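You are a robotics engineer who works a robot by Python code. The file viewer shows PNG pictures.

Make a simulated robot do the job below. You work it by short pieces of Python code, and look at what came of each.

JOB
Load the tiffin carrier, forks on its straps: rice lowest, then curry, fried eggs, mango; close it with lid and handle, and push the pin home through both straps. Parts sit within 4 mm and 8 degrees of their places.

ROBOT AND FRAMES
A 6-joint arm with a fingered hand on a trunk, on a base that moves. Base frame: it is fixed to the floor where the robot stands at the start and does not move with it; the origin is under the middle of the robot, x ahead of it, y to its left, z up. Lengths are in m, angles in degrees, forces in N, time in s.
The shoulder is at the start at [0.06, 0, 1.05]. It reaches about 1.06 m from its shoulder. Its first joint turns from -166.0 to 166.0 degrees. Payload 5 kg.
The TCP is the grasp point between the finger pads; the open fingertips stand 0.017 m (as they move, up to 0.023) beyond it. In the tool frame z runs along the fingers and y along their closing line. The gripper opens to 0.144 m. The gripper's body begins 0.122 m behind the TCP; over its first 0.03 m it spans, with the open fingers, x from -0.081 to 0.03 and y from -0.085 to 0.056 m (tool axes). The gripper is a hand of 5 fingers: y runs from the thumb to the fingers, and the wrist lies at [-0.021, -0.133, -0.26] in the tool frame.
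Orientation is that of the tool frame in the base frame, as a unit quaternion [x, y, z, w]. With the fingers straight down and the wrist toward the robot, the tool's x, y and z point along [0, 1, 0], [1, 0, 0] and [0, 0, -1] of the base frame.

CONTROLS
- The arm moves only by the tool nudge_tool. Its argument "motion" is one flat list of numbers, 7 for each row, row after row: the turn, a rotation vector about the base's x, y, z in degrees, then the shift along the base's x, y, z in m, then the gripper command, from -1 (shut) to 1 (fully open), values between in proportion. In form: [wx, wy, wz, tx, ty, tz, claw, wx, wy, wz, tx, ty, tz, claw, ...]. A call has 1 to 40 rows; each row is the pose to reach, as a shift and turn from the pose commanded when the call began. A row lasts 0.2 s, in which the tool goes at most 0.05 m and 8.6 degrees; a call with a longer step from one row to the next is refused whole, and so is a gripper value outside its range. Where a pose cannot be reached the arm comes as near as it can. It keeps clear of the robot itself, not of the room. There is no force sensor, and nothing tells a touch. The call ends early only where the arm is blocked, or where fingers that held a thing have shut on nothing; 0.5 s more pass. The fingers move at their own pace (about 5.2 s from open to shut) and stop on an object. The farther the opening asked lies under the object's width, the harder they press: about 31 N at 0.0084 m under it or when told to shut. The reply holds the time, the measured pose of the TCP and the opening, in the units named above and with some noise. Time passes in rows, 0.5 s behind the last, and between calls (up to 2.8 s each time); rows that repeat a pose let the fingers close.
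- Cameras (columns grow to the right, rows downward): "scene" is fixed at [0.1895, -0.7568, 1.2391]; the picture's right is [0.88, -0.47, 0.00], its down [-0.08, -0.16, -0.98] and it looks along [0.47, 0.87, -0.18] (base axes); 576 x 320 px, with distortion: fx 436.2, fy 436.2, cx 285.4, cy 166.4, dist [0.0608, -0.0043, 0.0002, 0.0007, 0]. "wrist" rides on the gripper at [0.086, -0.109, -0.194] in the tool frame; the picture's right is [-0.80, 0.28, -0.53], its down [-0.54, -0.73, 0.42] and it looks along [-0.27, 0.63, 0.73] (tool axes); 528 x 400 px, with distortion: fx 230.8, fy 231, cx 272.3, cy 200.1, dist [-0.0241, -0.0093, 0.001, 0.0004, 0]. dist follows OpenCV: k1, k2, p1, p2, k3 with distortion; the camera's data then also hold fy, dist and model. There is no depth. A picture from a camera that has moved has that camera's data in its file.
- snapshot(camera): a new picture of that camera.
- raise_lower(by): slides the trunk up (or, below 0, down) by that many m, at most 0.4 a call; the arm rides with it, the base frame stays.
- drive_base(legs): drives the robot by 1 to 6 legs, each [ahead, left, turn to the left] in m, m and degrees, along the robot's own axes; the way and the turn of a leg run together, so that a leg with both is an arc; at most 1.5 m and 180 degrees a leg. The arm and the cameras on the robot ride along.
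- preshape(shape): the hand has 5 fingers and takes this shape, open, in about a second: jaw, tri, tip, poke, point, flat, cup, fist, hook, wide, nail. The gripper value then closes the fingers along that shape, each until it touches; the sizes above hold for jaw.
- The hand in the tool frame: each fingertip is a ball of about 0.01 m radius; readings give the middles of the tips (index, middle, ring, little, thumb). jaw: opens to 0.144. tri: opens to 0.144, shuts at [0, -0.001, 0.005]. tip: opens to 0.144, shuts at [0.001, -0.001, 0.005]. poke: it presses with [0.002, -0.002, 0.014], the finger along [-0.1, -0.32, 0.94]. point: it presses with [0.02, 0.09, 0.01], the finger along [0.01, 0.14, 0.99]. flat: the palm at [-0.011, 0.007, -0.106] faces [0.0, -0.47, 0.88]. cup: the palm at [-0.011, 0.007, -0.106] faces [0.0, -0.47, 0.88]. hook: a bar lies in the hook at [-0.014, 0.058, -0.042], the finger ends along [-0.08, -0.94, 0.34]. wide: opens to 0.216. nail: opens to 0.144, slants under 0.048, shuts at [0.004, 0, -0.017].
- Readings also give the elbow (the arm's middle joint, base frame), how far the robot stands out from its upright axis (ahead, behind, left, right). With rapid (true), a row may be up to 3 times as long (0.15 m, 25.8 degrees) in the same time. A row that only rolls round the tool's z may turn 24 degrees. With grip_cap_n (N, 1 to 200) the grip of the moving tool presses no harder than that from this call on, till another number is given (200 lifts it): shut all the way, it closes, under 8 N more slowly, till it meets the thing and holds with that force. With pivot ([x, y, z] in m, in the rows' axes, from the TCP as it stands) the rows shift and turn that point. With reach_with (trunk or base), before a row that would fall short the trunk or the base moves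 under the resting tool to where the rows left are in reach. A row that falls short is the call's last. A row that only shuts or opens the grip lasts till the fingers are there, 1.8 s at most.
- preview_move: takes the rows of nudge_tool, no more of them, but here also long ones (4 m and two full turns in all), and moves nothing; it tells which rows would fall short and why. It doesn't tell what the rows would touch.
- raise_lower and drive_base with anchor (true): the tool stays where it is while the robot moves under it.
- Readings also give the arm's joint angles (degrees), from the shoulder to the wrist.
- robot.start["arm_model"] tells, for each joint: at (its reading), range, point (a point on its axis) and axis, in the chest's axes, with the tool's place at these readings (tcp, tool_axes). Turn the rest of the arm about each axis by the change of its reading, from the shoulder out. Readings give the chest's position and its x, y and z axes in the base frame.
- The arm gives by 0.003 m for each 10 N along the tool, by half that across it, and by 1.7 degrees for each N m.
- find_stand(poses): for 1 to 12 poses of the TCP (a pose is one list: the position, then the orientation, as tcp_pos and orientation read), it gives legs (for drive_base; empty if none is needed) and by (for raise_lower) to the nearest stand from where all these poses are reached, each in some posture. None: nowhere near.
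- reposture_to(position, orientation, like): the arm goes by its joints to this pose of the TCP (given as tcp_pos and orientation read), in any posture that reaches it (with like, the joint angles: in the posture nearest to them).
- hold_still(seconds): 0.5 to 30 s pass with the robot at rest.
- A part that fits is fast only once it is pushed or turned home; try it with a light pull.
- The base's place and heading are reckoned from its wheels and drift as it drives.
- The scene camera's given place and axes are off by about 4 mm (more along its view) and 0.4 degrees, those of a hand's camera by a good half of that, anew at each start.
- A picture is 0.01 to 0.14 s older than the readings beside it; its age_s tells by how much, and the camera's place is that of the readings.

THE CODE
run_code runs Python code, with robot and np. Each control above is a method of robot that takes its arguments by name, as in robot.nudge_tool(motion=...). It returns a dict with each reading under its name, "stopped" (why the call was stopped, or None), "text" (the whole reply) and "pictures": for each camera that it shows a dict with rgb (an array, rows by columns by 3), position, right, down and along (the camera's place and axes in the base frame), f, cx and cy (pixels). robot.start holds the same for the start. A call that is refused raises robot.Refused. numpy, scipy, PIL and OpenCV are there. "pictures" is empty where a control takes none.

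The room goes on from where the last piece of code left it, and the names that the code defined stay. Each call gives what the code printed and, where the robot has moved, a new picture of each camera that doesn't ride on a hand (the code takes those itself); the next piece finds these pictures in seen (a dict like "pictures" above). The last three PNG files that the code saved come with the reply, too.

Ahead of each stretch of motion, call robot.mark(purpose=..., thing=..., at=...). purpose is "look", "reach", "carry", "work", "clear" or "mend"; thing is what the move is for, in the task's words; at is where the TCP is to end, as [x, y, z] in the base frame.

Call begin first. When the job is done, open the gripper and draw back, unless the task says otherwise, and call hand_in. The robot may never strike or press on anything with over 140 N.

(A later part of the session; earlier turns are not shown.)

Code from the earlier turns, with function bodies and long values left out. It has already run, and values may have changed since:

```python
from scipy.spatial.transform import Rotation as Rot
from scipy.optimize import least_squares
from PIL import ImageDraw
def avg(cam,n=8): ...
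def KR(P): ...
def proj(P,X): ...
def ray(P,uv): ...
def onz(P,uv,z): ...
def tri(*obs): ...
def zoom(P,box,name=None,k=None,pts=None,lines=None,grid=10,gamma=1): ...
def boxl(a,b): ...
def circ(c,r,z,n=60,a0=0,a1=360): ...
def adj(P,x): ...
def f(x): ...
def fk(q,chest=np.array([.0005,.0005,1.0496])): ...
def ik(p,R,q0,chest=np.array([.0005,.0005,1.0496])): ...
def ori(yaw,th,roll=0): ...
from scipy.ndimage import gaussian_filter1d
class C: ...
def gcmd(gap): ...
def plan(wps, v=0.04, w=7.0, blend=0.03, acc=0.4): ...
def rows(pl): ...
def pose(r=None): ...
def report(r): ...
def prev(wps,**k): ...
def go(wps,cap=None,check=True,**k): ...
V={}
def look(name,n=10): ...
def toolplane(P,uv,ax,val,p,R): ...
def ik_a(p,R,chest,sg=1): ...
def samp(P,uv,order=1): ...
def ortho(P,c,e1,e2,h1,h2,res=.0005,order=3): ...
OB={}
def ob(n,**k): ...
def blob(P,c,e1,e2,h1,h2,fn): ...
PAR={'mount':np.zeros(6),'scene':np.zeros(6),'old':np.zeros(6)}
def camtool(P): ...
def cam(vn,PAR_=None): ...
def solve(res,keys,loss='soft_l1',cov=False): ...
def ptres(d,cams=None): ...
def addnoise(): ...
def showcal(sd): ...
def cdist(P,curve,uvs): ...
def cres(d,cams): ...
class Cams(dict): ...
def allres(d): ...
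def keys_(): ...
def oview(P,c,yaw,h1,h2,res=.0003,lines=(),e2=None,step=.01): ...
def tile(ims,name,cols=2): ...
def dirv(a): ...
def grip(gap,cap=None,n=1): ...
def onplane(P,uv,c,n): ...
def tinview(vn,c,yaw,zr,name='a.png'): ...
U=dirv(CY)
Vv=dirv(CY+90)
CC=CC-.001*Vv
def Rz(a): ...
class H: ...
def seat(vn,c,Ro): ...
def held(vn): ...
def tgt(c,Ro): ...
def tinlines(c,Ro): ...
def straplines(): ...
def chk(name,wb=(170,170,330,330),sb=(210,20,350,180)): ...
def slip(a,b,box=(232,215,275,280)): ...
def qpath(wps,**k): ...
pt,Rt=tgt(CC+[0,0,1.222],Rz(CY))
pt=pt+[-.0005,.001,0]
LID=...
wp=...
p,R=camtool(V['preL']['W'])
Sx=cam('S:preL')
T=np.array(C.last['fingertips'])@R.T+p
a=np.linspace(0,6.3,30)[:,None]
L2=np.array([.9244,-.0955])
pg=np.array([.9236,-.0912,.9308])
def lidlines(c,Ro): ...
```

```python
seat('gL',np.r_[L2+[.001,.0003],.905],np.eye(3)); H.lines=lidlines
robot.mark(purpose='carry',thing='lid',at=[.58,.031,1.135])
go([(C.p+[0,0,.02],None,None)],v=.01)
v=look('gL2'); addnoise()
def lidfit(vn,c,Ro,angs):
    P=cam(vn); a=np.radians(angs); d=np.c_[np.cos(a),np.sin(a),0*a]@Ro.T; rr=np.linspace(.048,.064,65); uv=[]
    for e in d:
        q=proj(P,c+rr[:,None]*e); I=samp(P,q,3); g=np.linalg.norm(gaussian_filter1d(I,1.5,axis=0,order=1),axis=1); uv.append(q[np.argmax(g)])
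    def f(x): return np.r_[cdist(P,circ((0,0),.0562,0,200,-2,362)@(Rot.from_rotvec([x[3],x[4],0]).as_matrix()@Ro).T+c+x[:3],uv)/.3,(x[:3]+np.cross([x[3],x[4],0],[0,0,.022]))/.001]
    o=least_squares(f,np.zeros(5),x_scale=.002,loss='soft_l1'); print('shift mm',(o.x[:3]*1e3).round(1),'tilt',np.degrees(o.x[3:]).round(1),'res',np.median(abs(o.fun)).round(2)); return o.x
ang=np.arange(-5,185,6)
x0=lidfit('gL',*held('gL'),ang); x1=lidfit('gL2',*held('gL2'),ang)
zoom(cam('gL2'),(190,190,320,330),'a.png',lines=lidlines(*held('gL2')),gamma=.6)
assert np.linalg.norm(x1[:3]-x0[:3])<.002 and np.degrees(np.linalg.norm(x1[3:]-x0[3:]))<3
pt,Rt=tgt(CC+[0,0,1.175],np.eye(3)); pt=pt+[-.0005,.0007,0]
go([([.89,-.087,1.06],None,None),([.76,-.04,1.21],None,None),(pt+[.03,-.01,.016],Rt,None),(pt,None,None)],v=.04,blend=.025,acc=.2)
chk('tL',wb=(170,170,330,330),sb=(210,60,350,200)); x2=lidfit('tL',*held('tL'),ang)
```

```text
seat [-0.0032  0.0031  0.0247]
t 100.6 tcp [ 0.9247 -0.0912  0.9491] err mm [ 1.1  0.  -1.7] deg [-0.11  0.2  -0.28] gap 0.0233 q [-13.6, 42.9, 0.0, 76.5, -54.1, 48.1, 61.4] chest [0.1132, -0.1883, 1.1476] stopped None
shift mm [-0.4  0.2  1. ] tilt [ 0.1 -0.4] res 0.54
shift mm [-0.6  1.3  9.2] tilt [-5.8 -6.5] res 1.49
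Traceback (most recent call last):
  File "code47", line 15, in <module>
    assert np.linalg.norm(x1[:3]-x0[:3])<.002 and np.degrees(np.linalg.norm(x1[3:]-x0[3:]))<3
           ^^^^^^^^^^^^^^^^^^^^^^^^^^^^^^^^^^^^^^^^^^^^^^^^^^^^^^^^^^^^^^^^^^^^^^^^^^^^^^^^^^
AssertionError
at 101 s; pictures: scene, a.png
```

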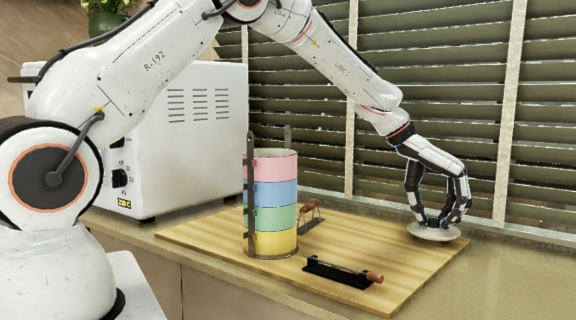

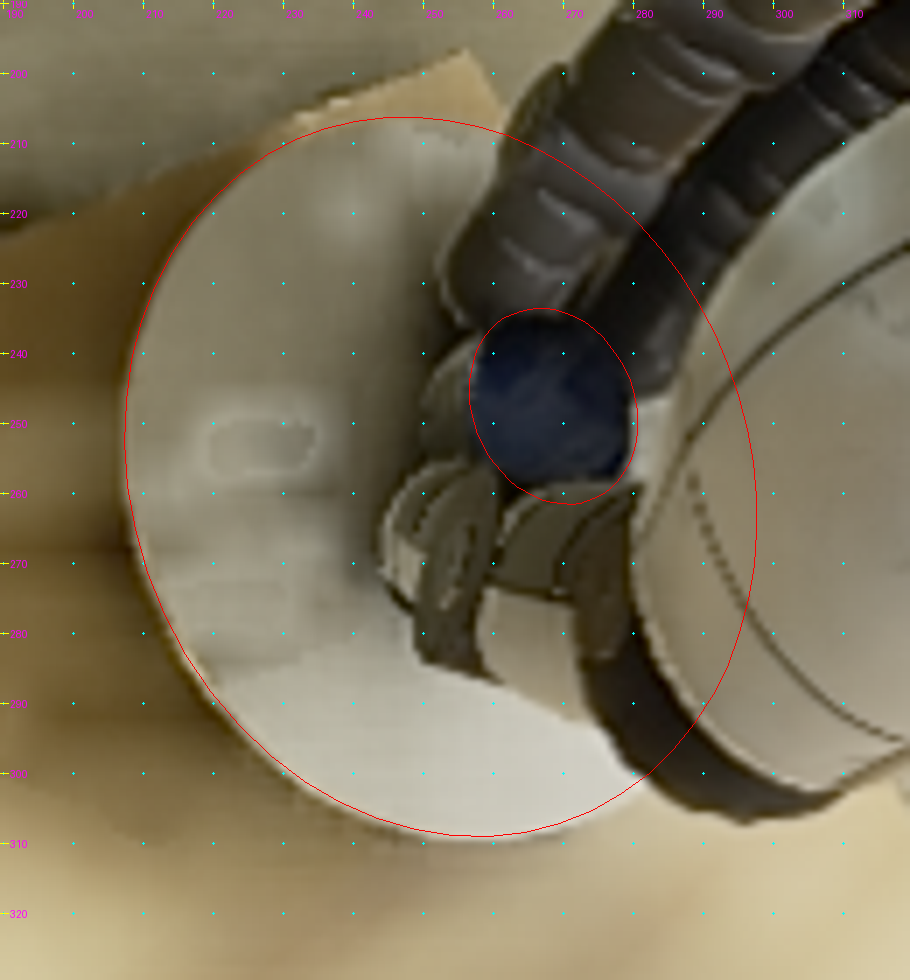

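```python
pt,Rt=tgt(CC+[0,0,1.175],np.eye(3)); pt=pt+[0,0,0]
go([([.89,-.087,1.06],None,None),([.76,-.04,1.21],None,None),(pt+[.03,-.01,.016],Rt,None),(pt,None,None)],v=.04,blend=.025,acc=.2)
_sl=straplines
def straplines(): return _sl()+[circ(CC,.0558,1.108)]
chk('tL',wb=(160,170,320,330),sb=(210,60,350,200))
```

```text
t 104.4 tcp [0.5795 0.0306 1.2019] err mm [ 0.  -1.8  2.2] deg [-0.21 -0.14 -0.12] gap 0.0234 q [-44.1, -8.7, 0.0, 110.0, -63.6, 87.4, 61.1] chest [0.1123, -0.1878, 1.1477] stopped None
u,v mm -0.1 -1.1 z 1.1751 rot [ -0.2  -0.1 -23.4]
at 104 s; pictures: scene, a.png, b.png
```

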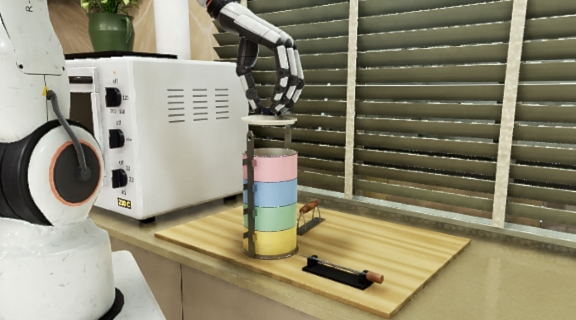

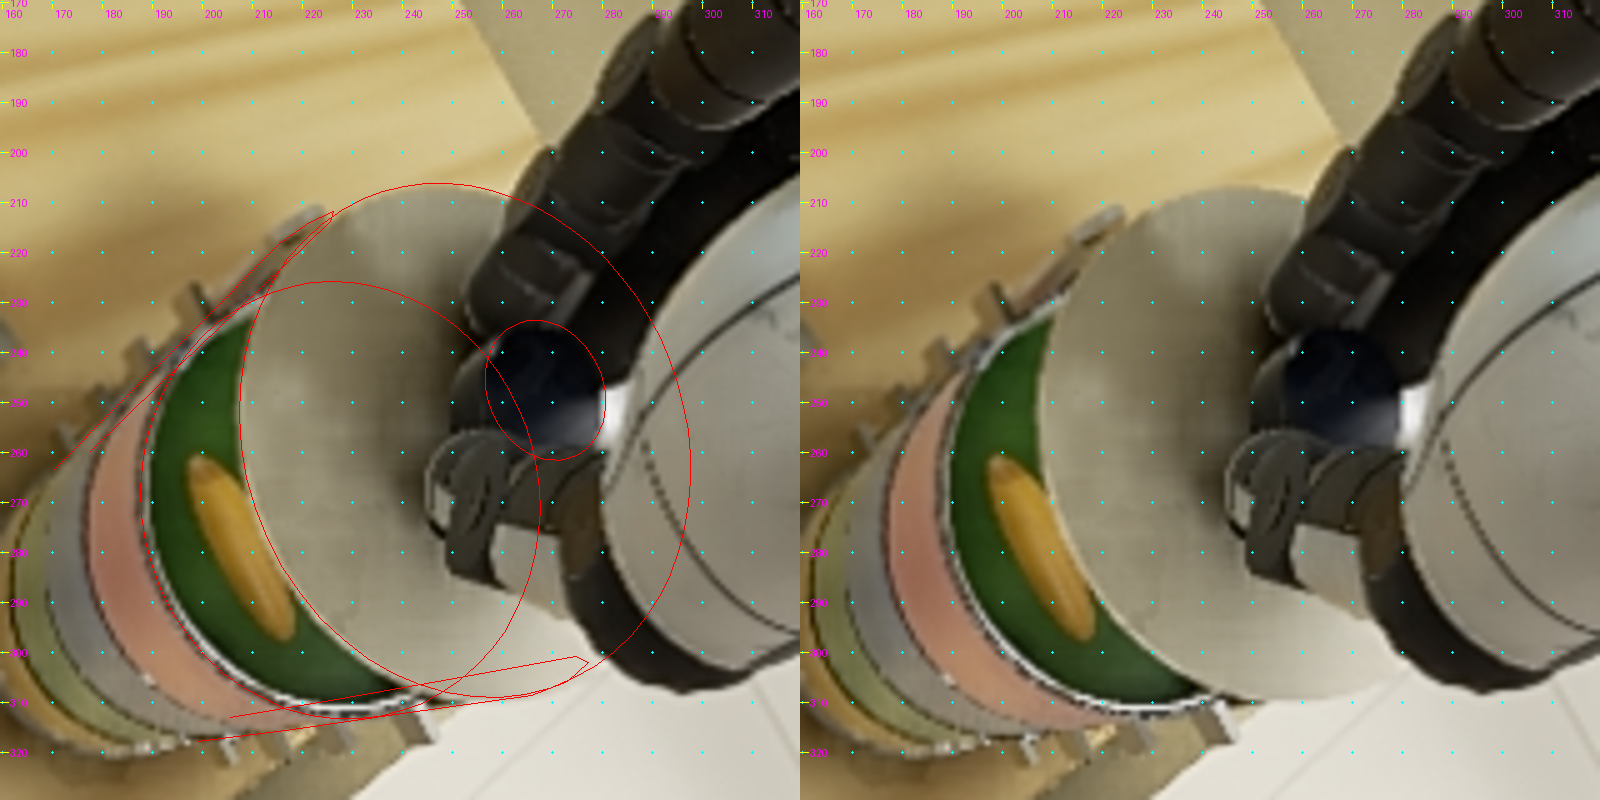

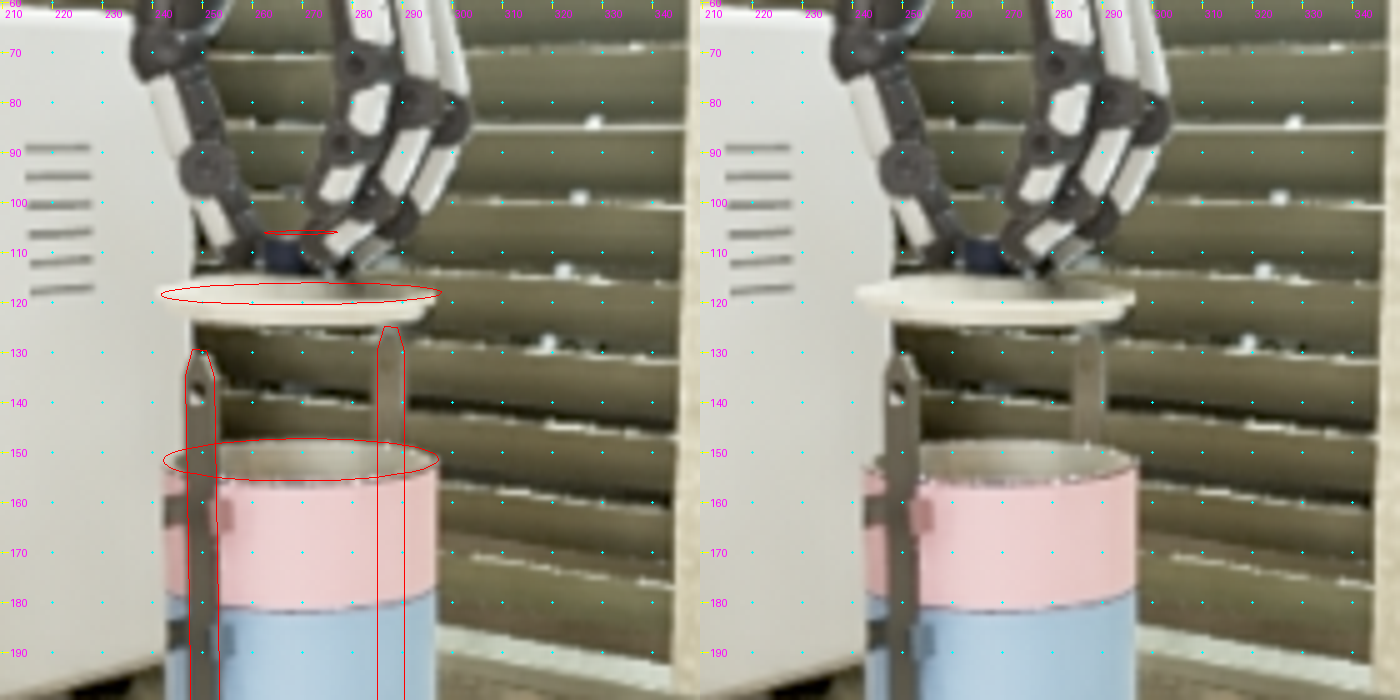

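```python
q_=C.p+.0013*U-.0002*Vv
go([(q_+[0,0,-.007],None,None),(q_+[0,0,-.03],None,None),(np.r_[q_[:2],1.1332],None,None)],v=.009,blend=0)
chk('tL2',wb=(160,170,320,330),sb=(210,60,350,200))
```

```text
t 106.6 tcp [0.5823 0.0319 1.1525] err mm [ 1.6 -0.9 19.3] deg [ 0.02 -0.8   0.14] gap 0.0213 q [-44.1, -6.9, 0.0, 115.6, -62.8, 79.6, 69.2] chest [0.1101, -0.1884, 1.148] stopped None
u,v mm 4.0 -1.3 z 1.1255 rot [ -0.3  -0.8 -23.1]
at 107 s; pictures: scene, a.png, b.png
```

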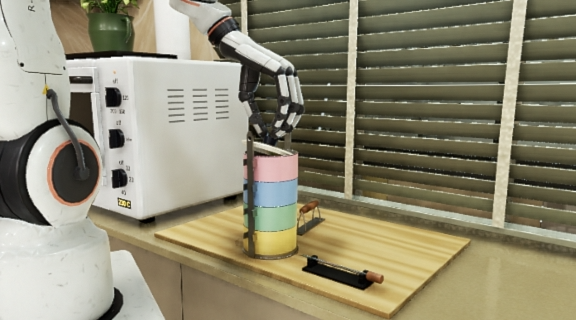

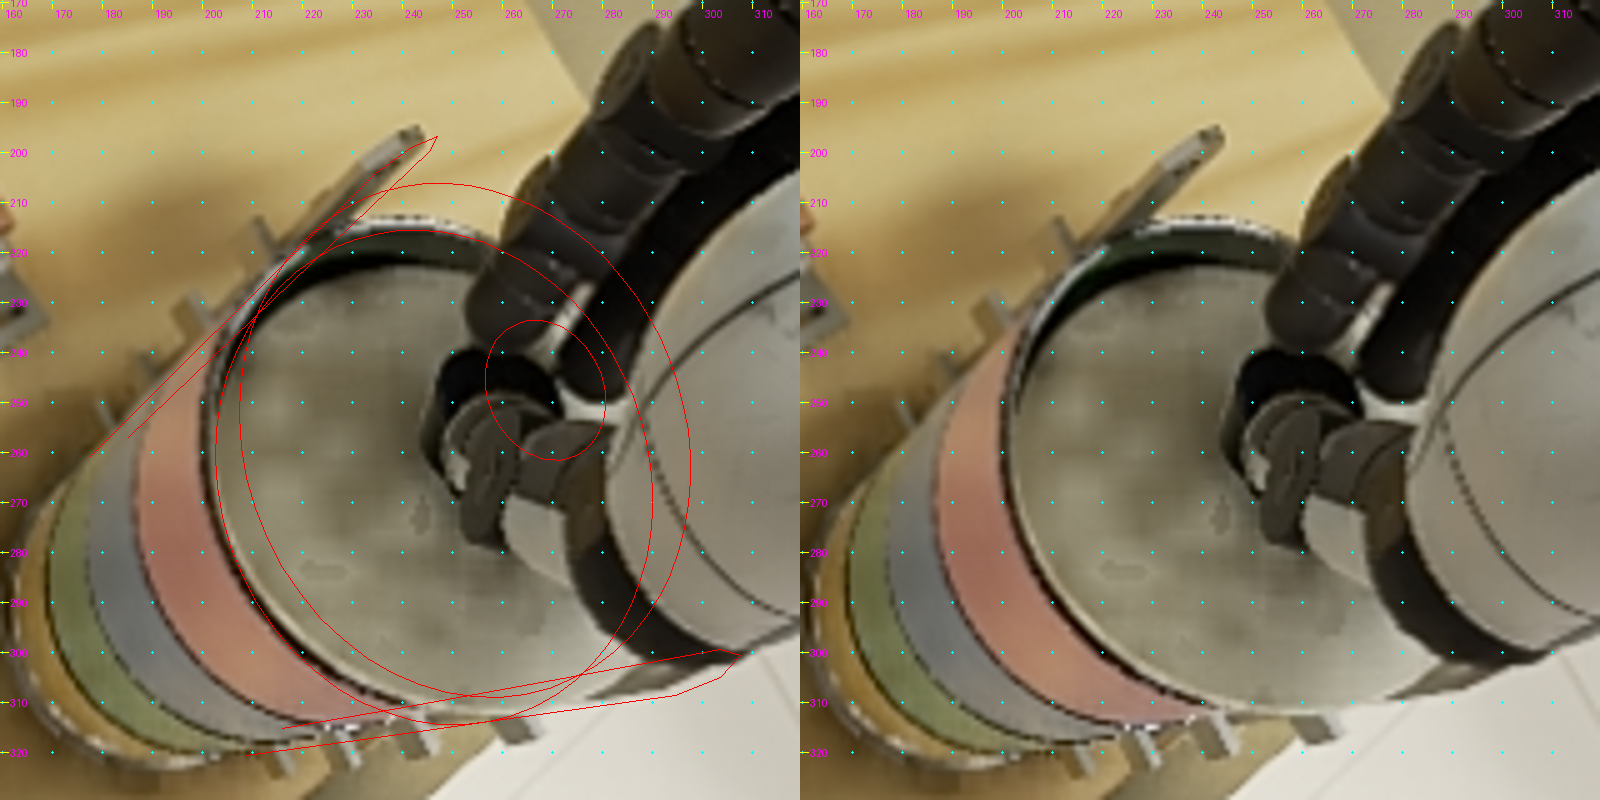

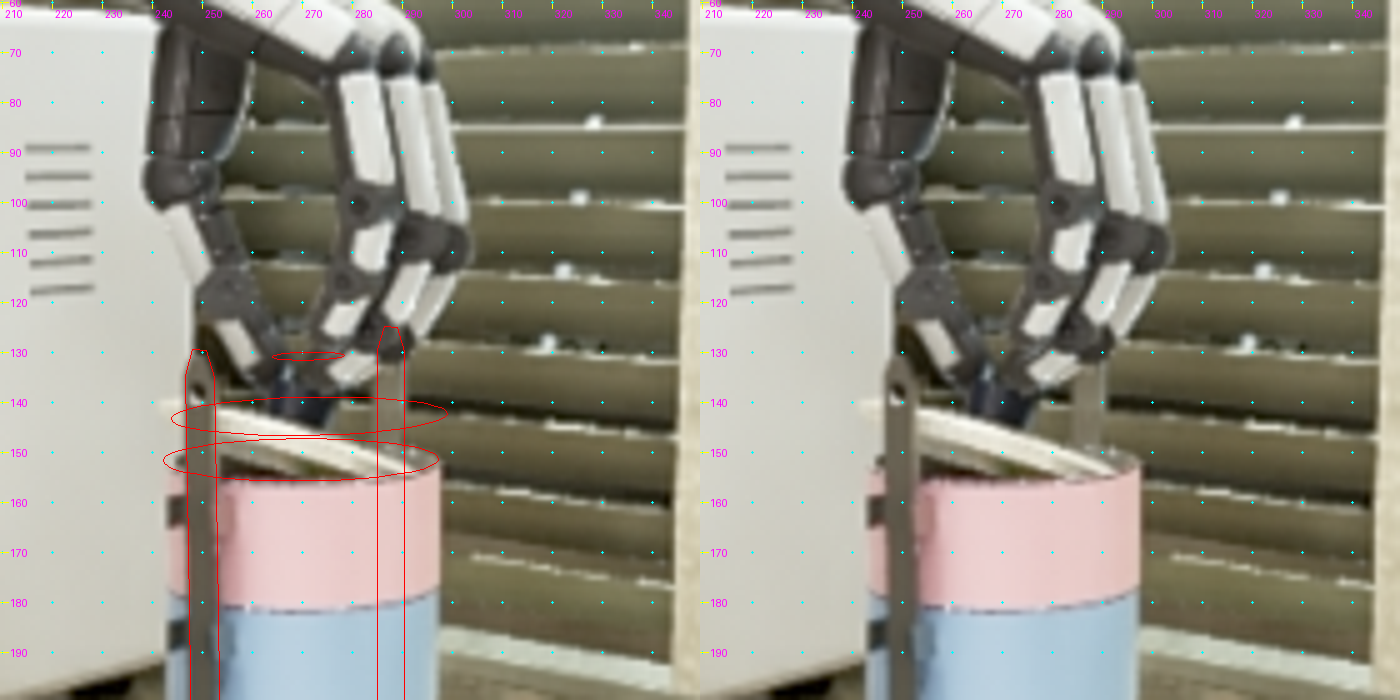

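```python
print(C.last['fingertips'])
robot.mark(purpose='mend',thing='lid',at=[C.p[0],C.p[1],1.172])
go([(np.r_[C.p[:2],1.157],None,None),(np.r_[C.p[:2],1.172],None,gcmd(.05))],v=.012,acc=.8,blend=0)
v=look('tL3'); addnoise()
L=straplines()
tile([zoom(cam('tL3'),(160,170,320,330),lines=L,gamma=.7,k=5),zoom(cam('tL3'),(160,170,320,330),gamma=.6,k=5)],'a.png'); zoom(cam('S:tL3'),(225,100,315,170),'b.png',gamma=.7); zoom(cam('S:tL3'),(220,110,330,270),'c.png',lines=L,gamma=.7)
```

```text
[[0.0074, 0.0174, 0.0052], [-0.0147, 0.0168, 0.0034], [-0.0394, 0.0149, -0.0002], [-0.0598, 0.018, -0.016], [0.0001, -0.0138, 0.0023]]
t 108.0 tcp [0.5804 0.0305 1.1717] err mm [-0.3 -2.3 -0.3] deg [-0.22  0.12  0.03] gap 0.0503 q [-44.0, -7.9, 0.0, 113.2, -62.7, 83.3, 65.1] chest [0.1112, -0.1875, 1.1472] stopped None
at 108 s; pictures: scene, a.png, b.png, c.png
```

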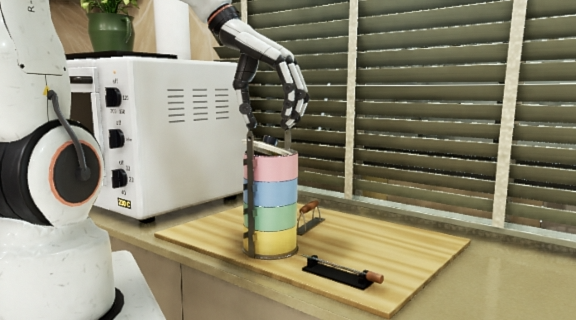

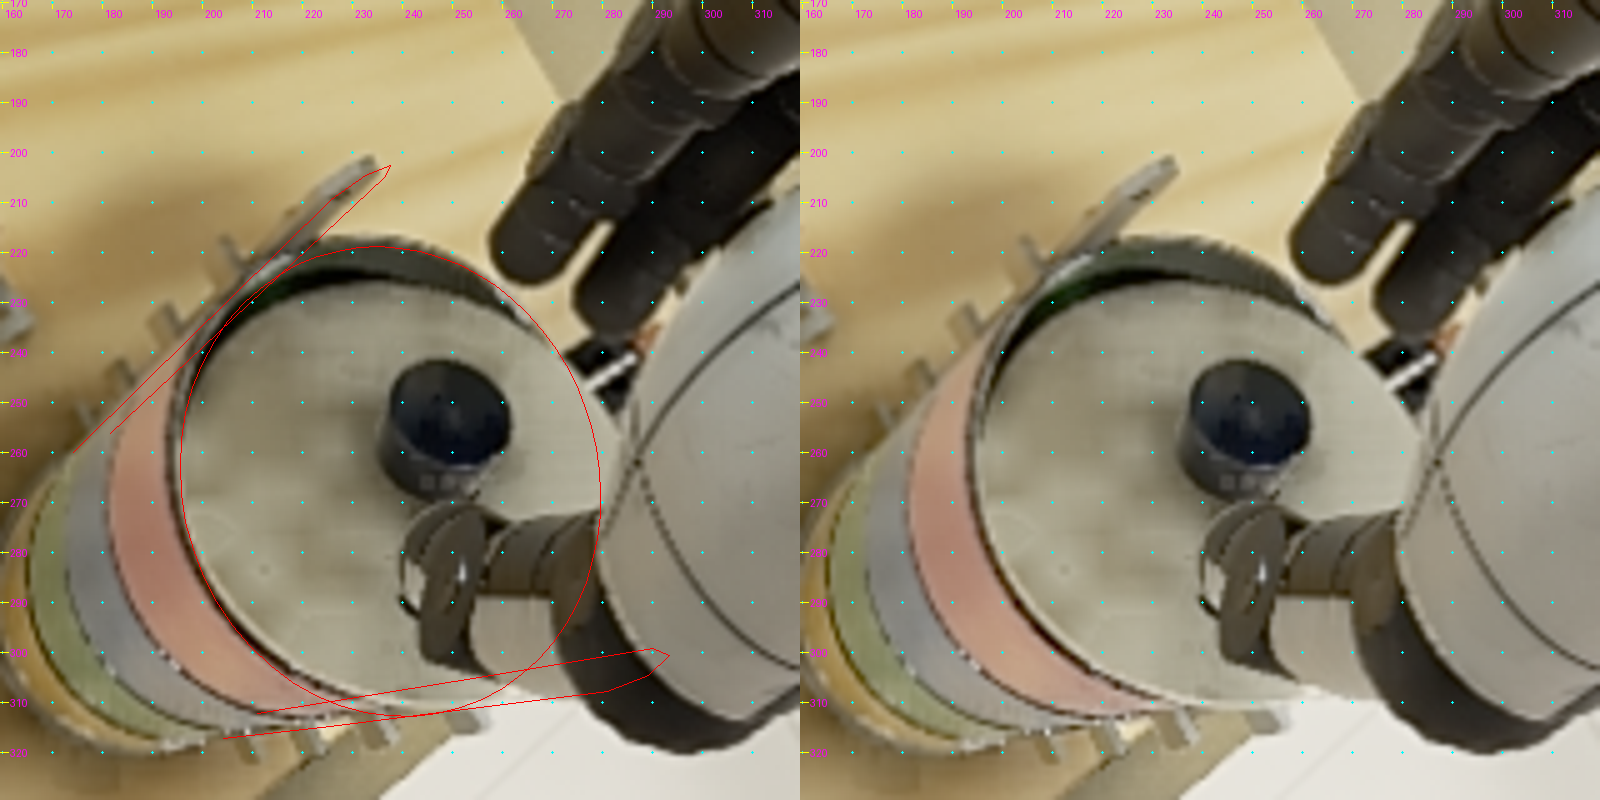

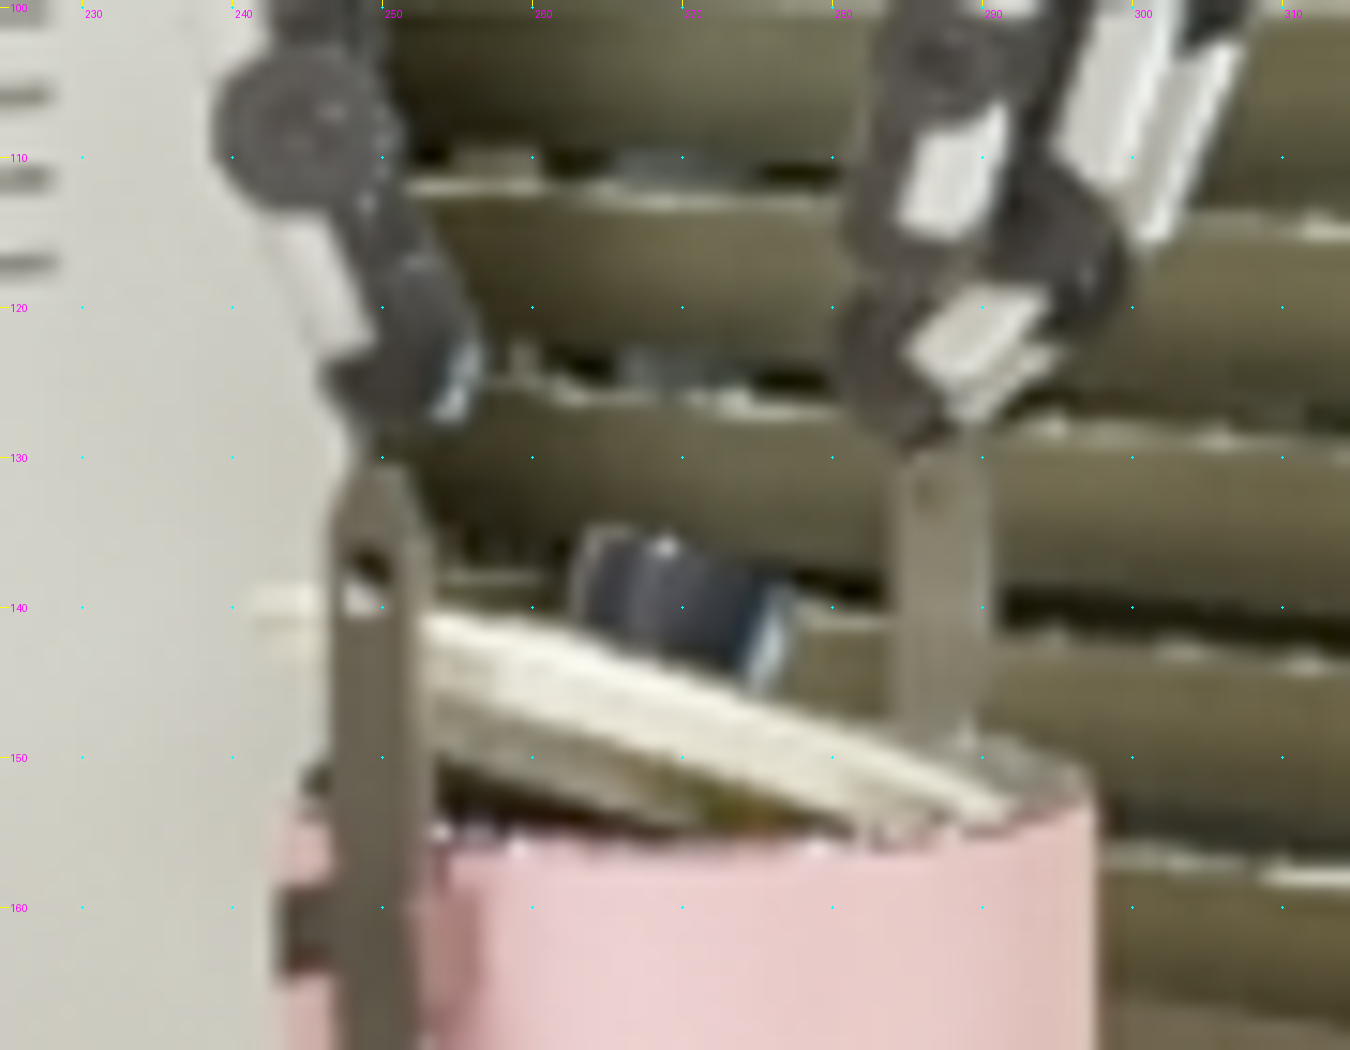

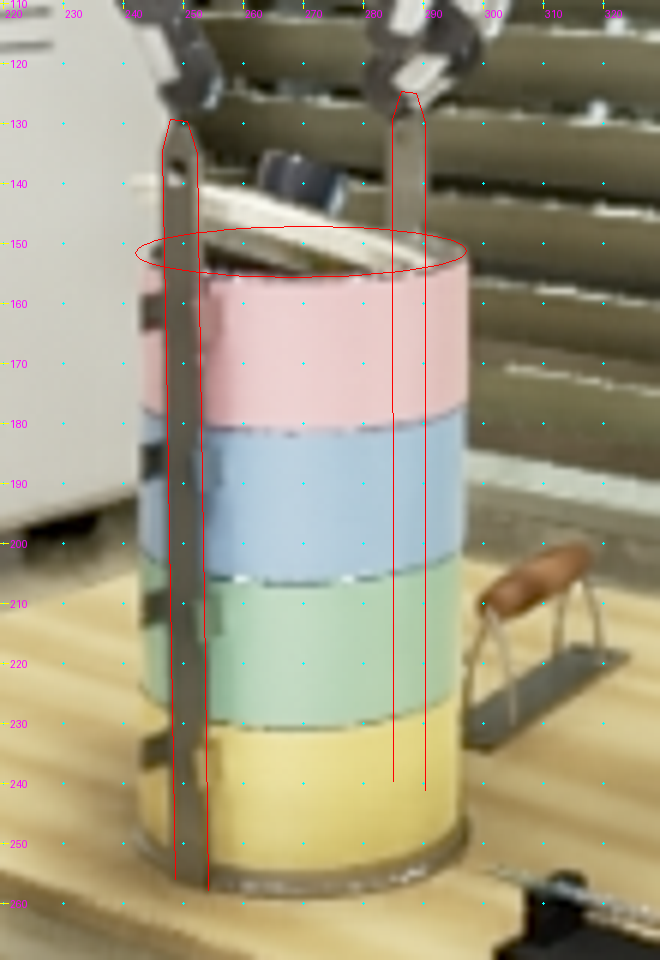

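```python
print(C.last['text'])
zoom(cam('tL3'),(185,192,295,322),'a.png',gamma=.55,k=9,grid=5)
zoom(cam('tL3'),(0,0,528,400),'b.png',k=3,grid=20,pts=[PAR[n] for n in OB])
zoom(cam('tL'),(0,0,528,400),'c.png',k=3,grid=20,pts=[PAR[n] for n in OB])
```

```text
t: 108.0
tcp_pos: [0.5804, 0.0305, 1.1717]
orientation: [0.879, 0.476, -0.003, 0.002]
finger_gap: 0.0503
shape: jaw
fingertips: [[0.0087, 0.0351, 0.0055], [-0.0152, 0.0353, 0.0063], [-0.0382, 0.035, -0.0004], [-0.0596, 0.0384, -0.017], [-0.0003, -0.0366, 0.0037]]
joint angles: [-44.0, -7.9, 0.0, 113.2, -62.7, 83.3, 65.1]
elbow: [0.1638, -0.1942, 1.501]
joints allow a turn about the tool's z of: [100.0, -170.0]
trunk travel left (down, up): [-0.557, 0.033]
robot x, y, heading: [0.1129, -0.1929, -0.2]
stands out: [0.54, 0.319, 0.382, 0.319]
chest position: [0.1112, -0.1875, 1.1472]
chest axes: [[1.0, -0.0017, -0.0004], [0.0017, 1.0, -0.001], [0.0004, 0.001, 1.0]]
at 108 s; pictures: a.png, b.png, c.png
```

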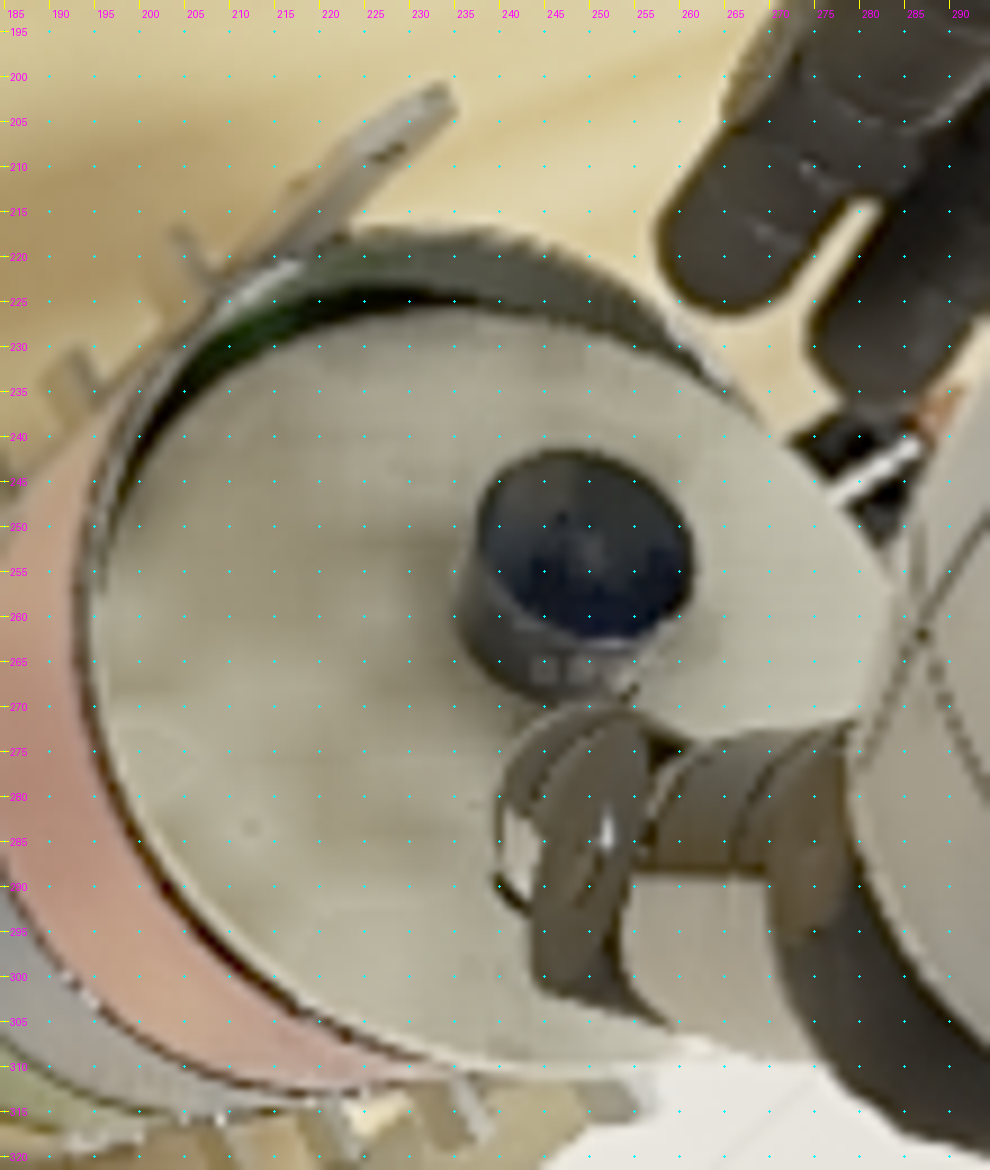

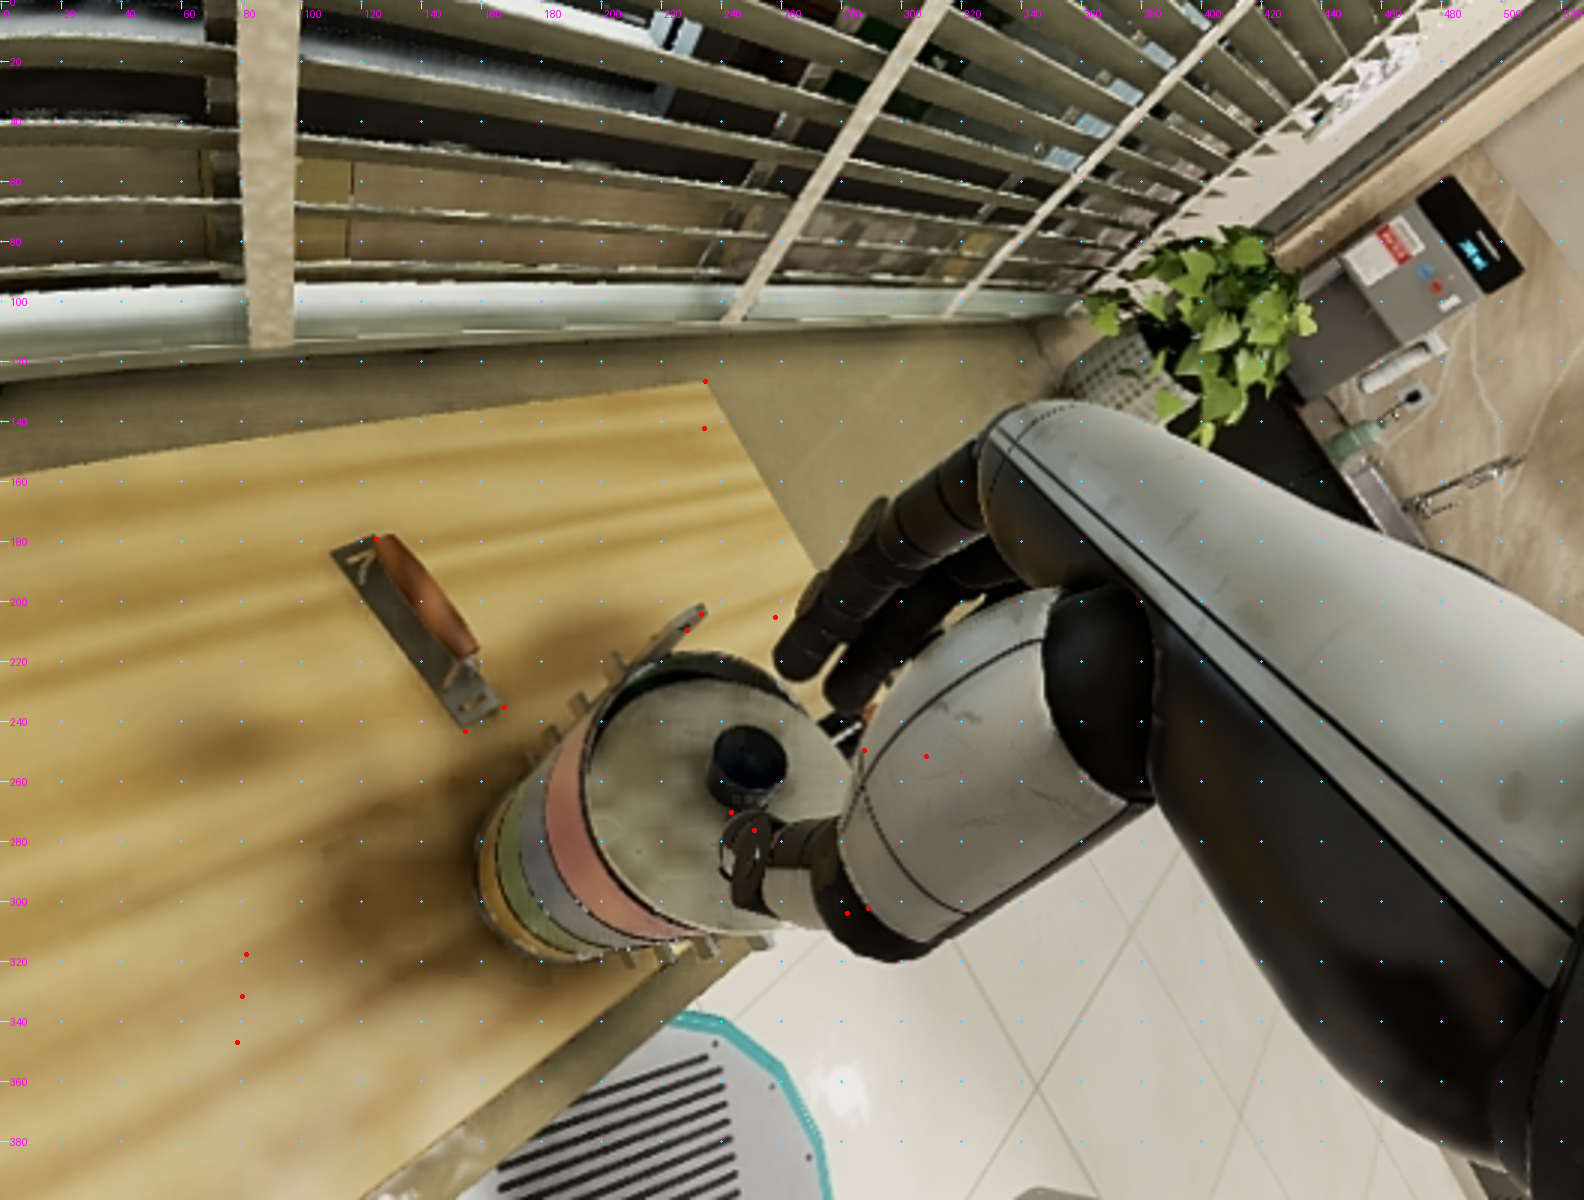

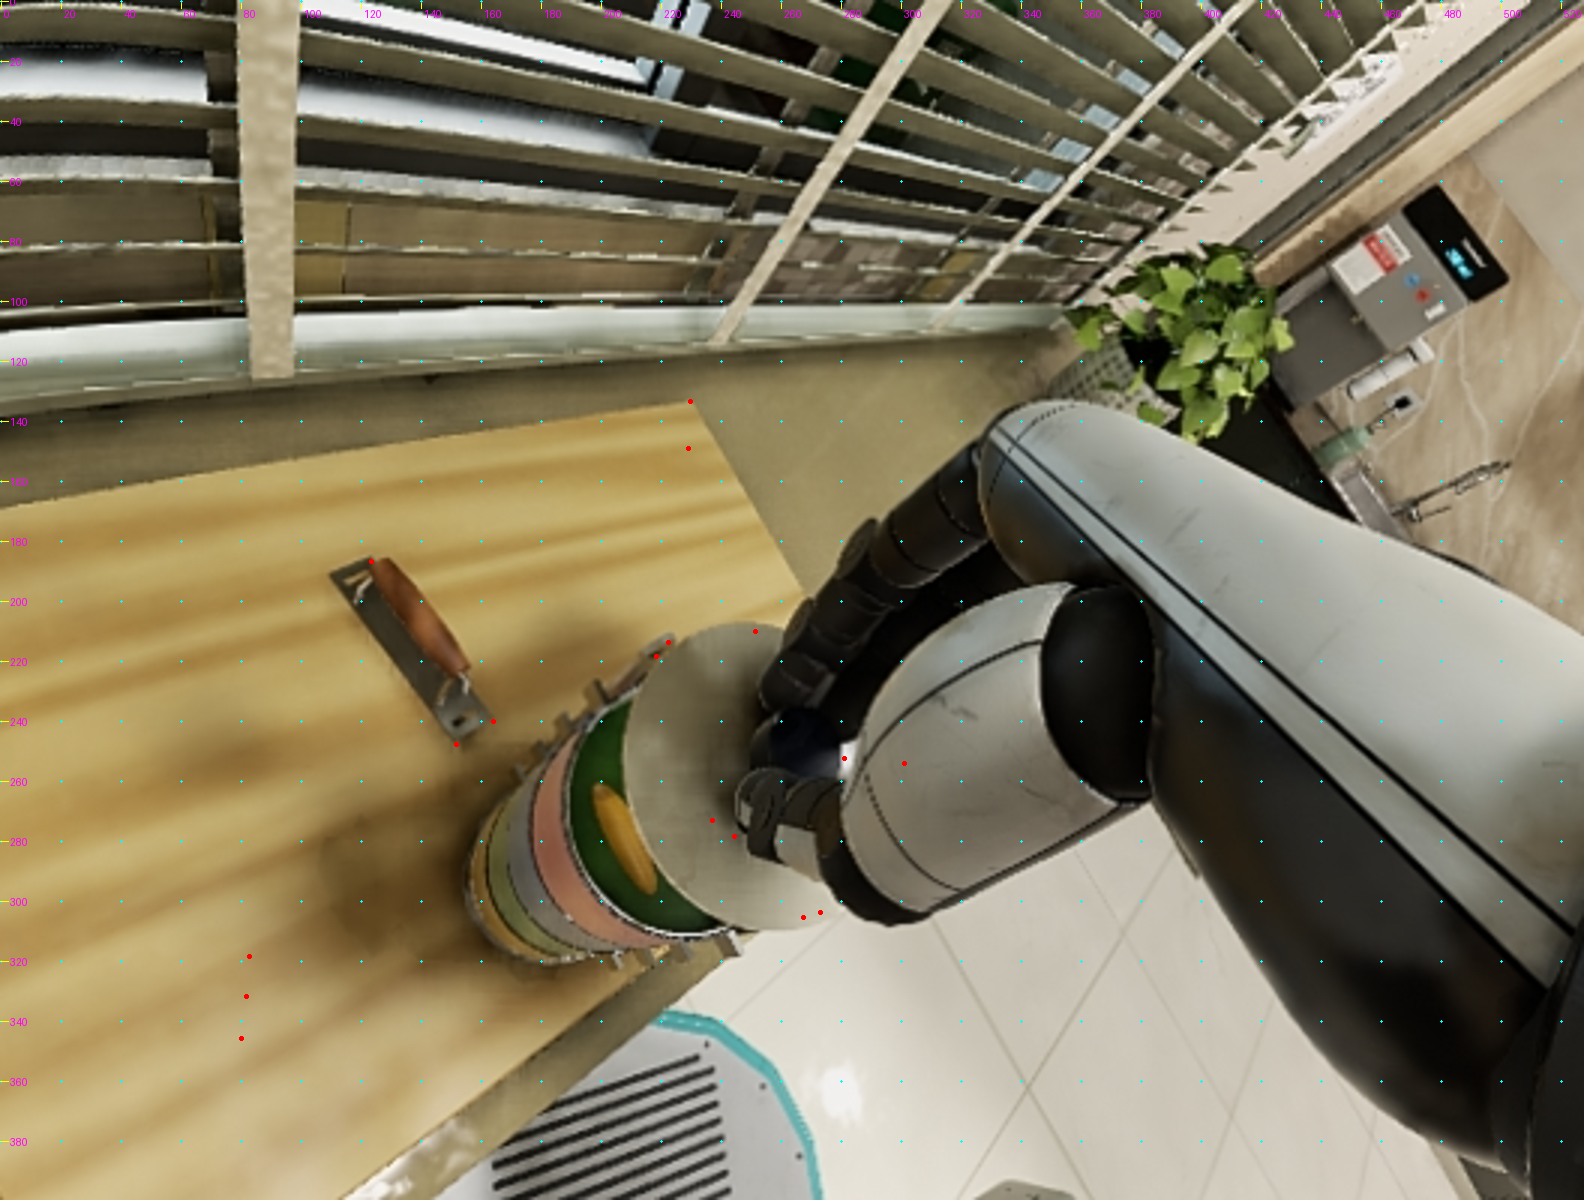

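```python
def patches(items,name,h=7,k=18,cols=6,gamma=.7):
    ims=[]
    for vn,n in items:
        P=cam(vn); X=PAR[n] if isinstance(n,str) else n; u,v_=np.round(proj(P,X)).astype(int)
        im=zoom(P,(u-h,v_-h,u+h+1,v_+h+1),k=k,grid=2,gamma=gamma,pts=[X]); ImageDraw.Draw(im).text((60,im.height-14),vn+' '+(n if isinstance(n,str) else '')+' %.1f %.1f'%tuple(proj(P,X)),fill=(255,255,255)); ims.append(im)
    tile(ims,name,cols)
PAR['handleFL']=PAR['handleNL']+PAR['handleFR']-PAR['handleNR']
patches([('preG',n) for n in('pintip','handleNR','handleNL','handleFR')]+[('preB',n) for n in('pintip','restNL','restNR','handleNR','handleNL','handleFR')]+[('preP','boardFL'),('preP','boardNL'),('preL','boardFR')]+[('tL',n) for n in('boardFR','handleNL','handleNR','handleFR','handleFL','topF')]+[('tL3',n) for n in('boardFR','handleNL','handleNR','handleFL','topF')],'a.png')
patches([('upY',n) for n in('pintip','boardNL','topN','holeN')]+[('upG',n) for n in('pintip','boardNL','topN','holeN')]+[('tY',n) for n in('boardNL','topN','handleNR','pintip')]+[('tY3',n) for n in('boardNL','topN','pintip')]+[('tP',n) for n in('boardFR','topF','handleNL','handleFL')]+[('tP3',n) for n in('boardFR','topF','handleNL','handleFL')]+[('preY','handleFL')],'b.png')
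```

```text
at 108 s; pictures: a.png, b.png
```

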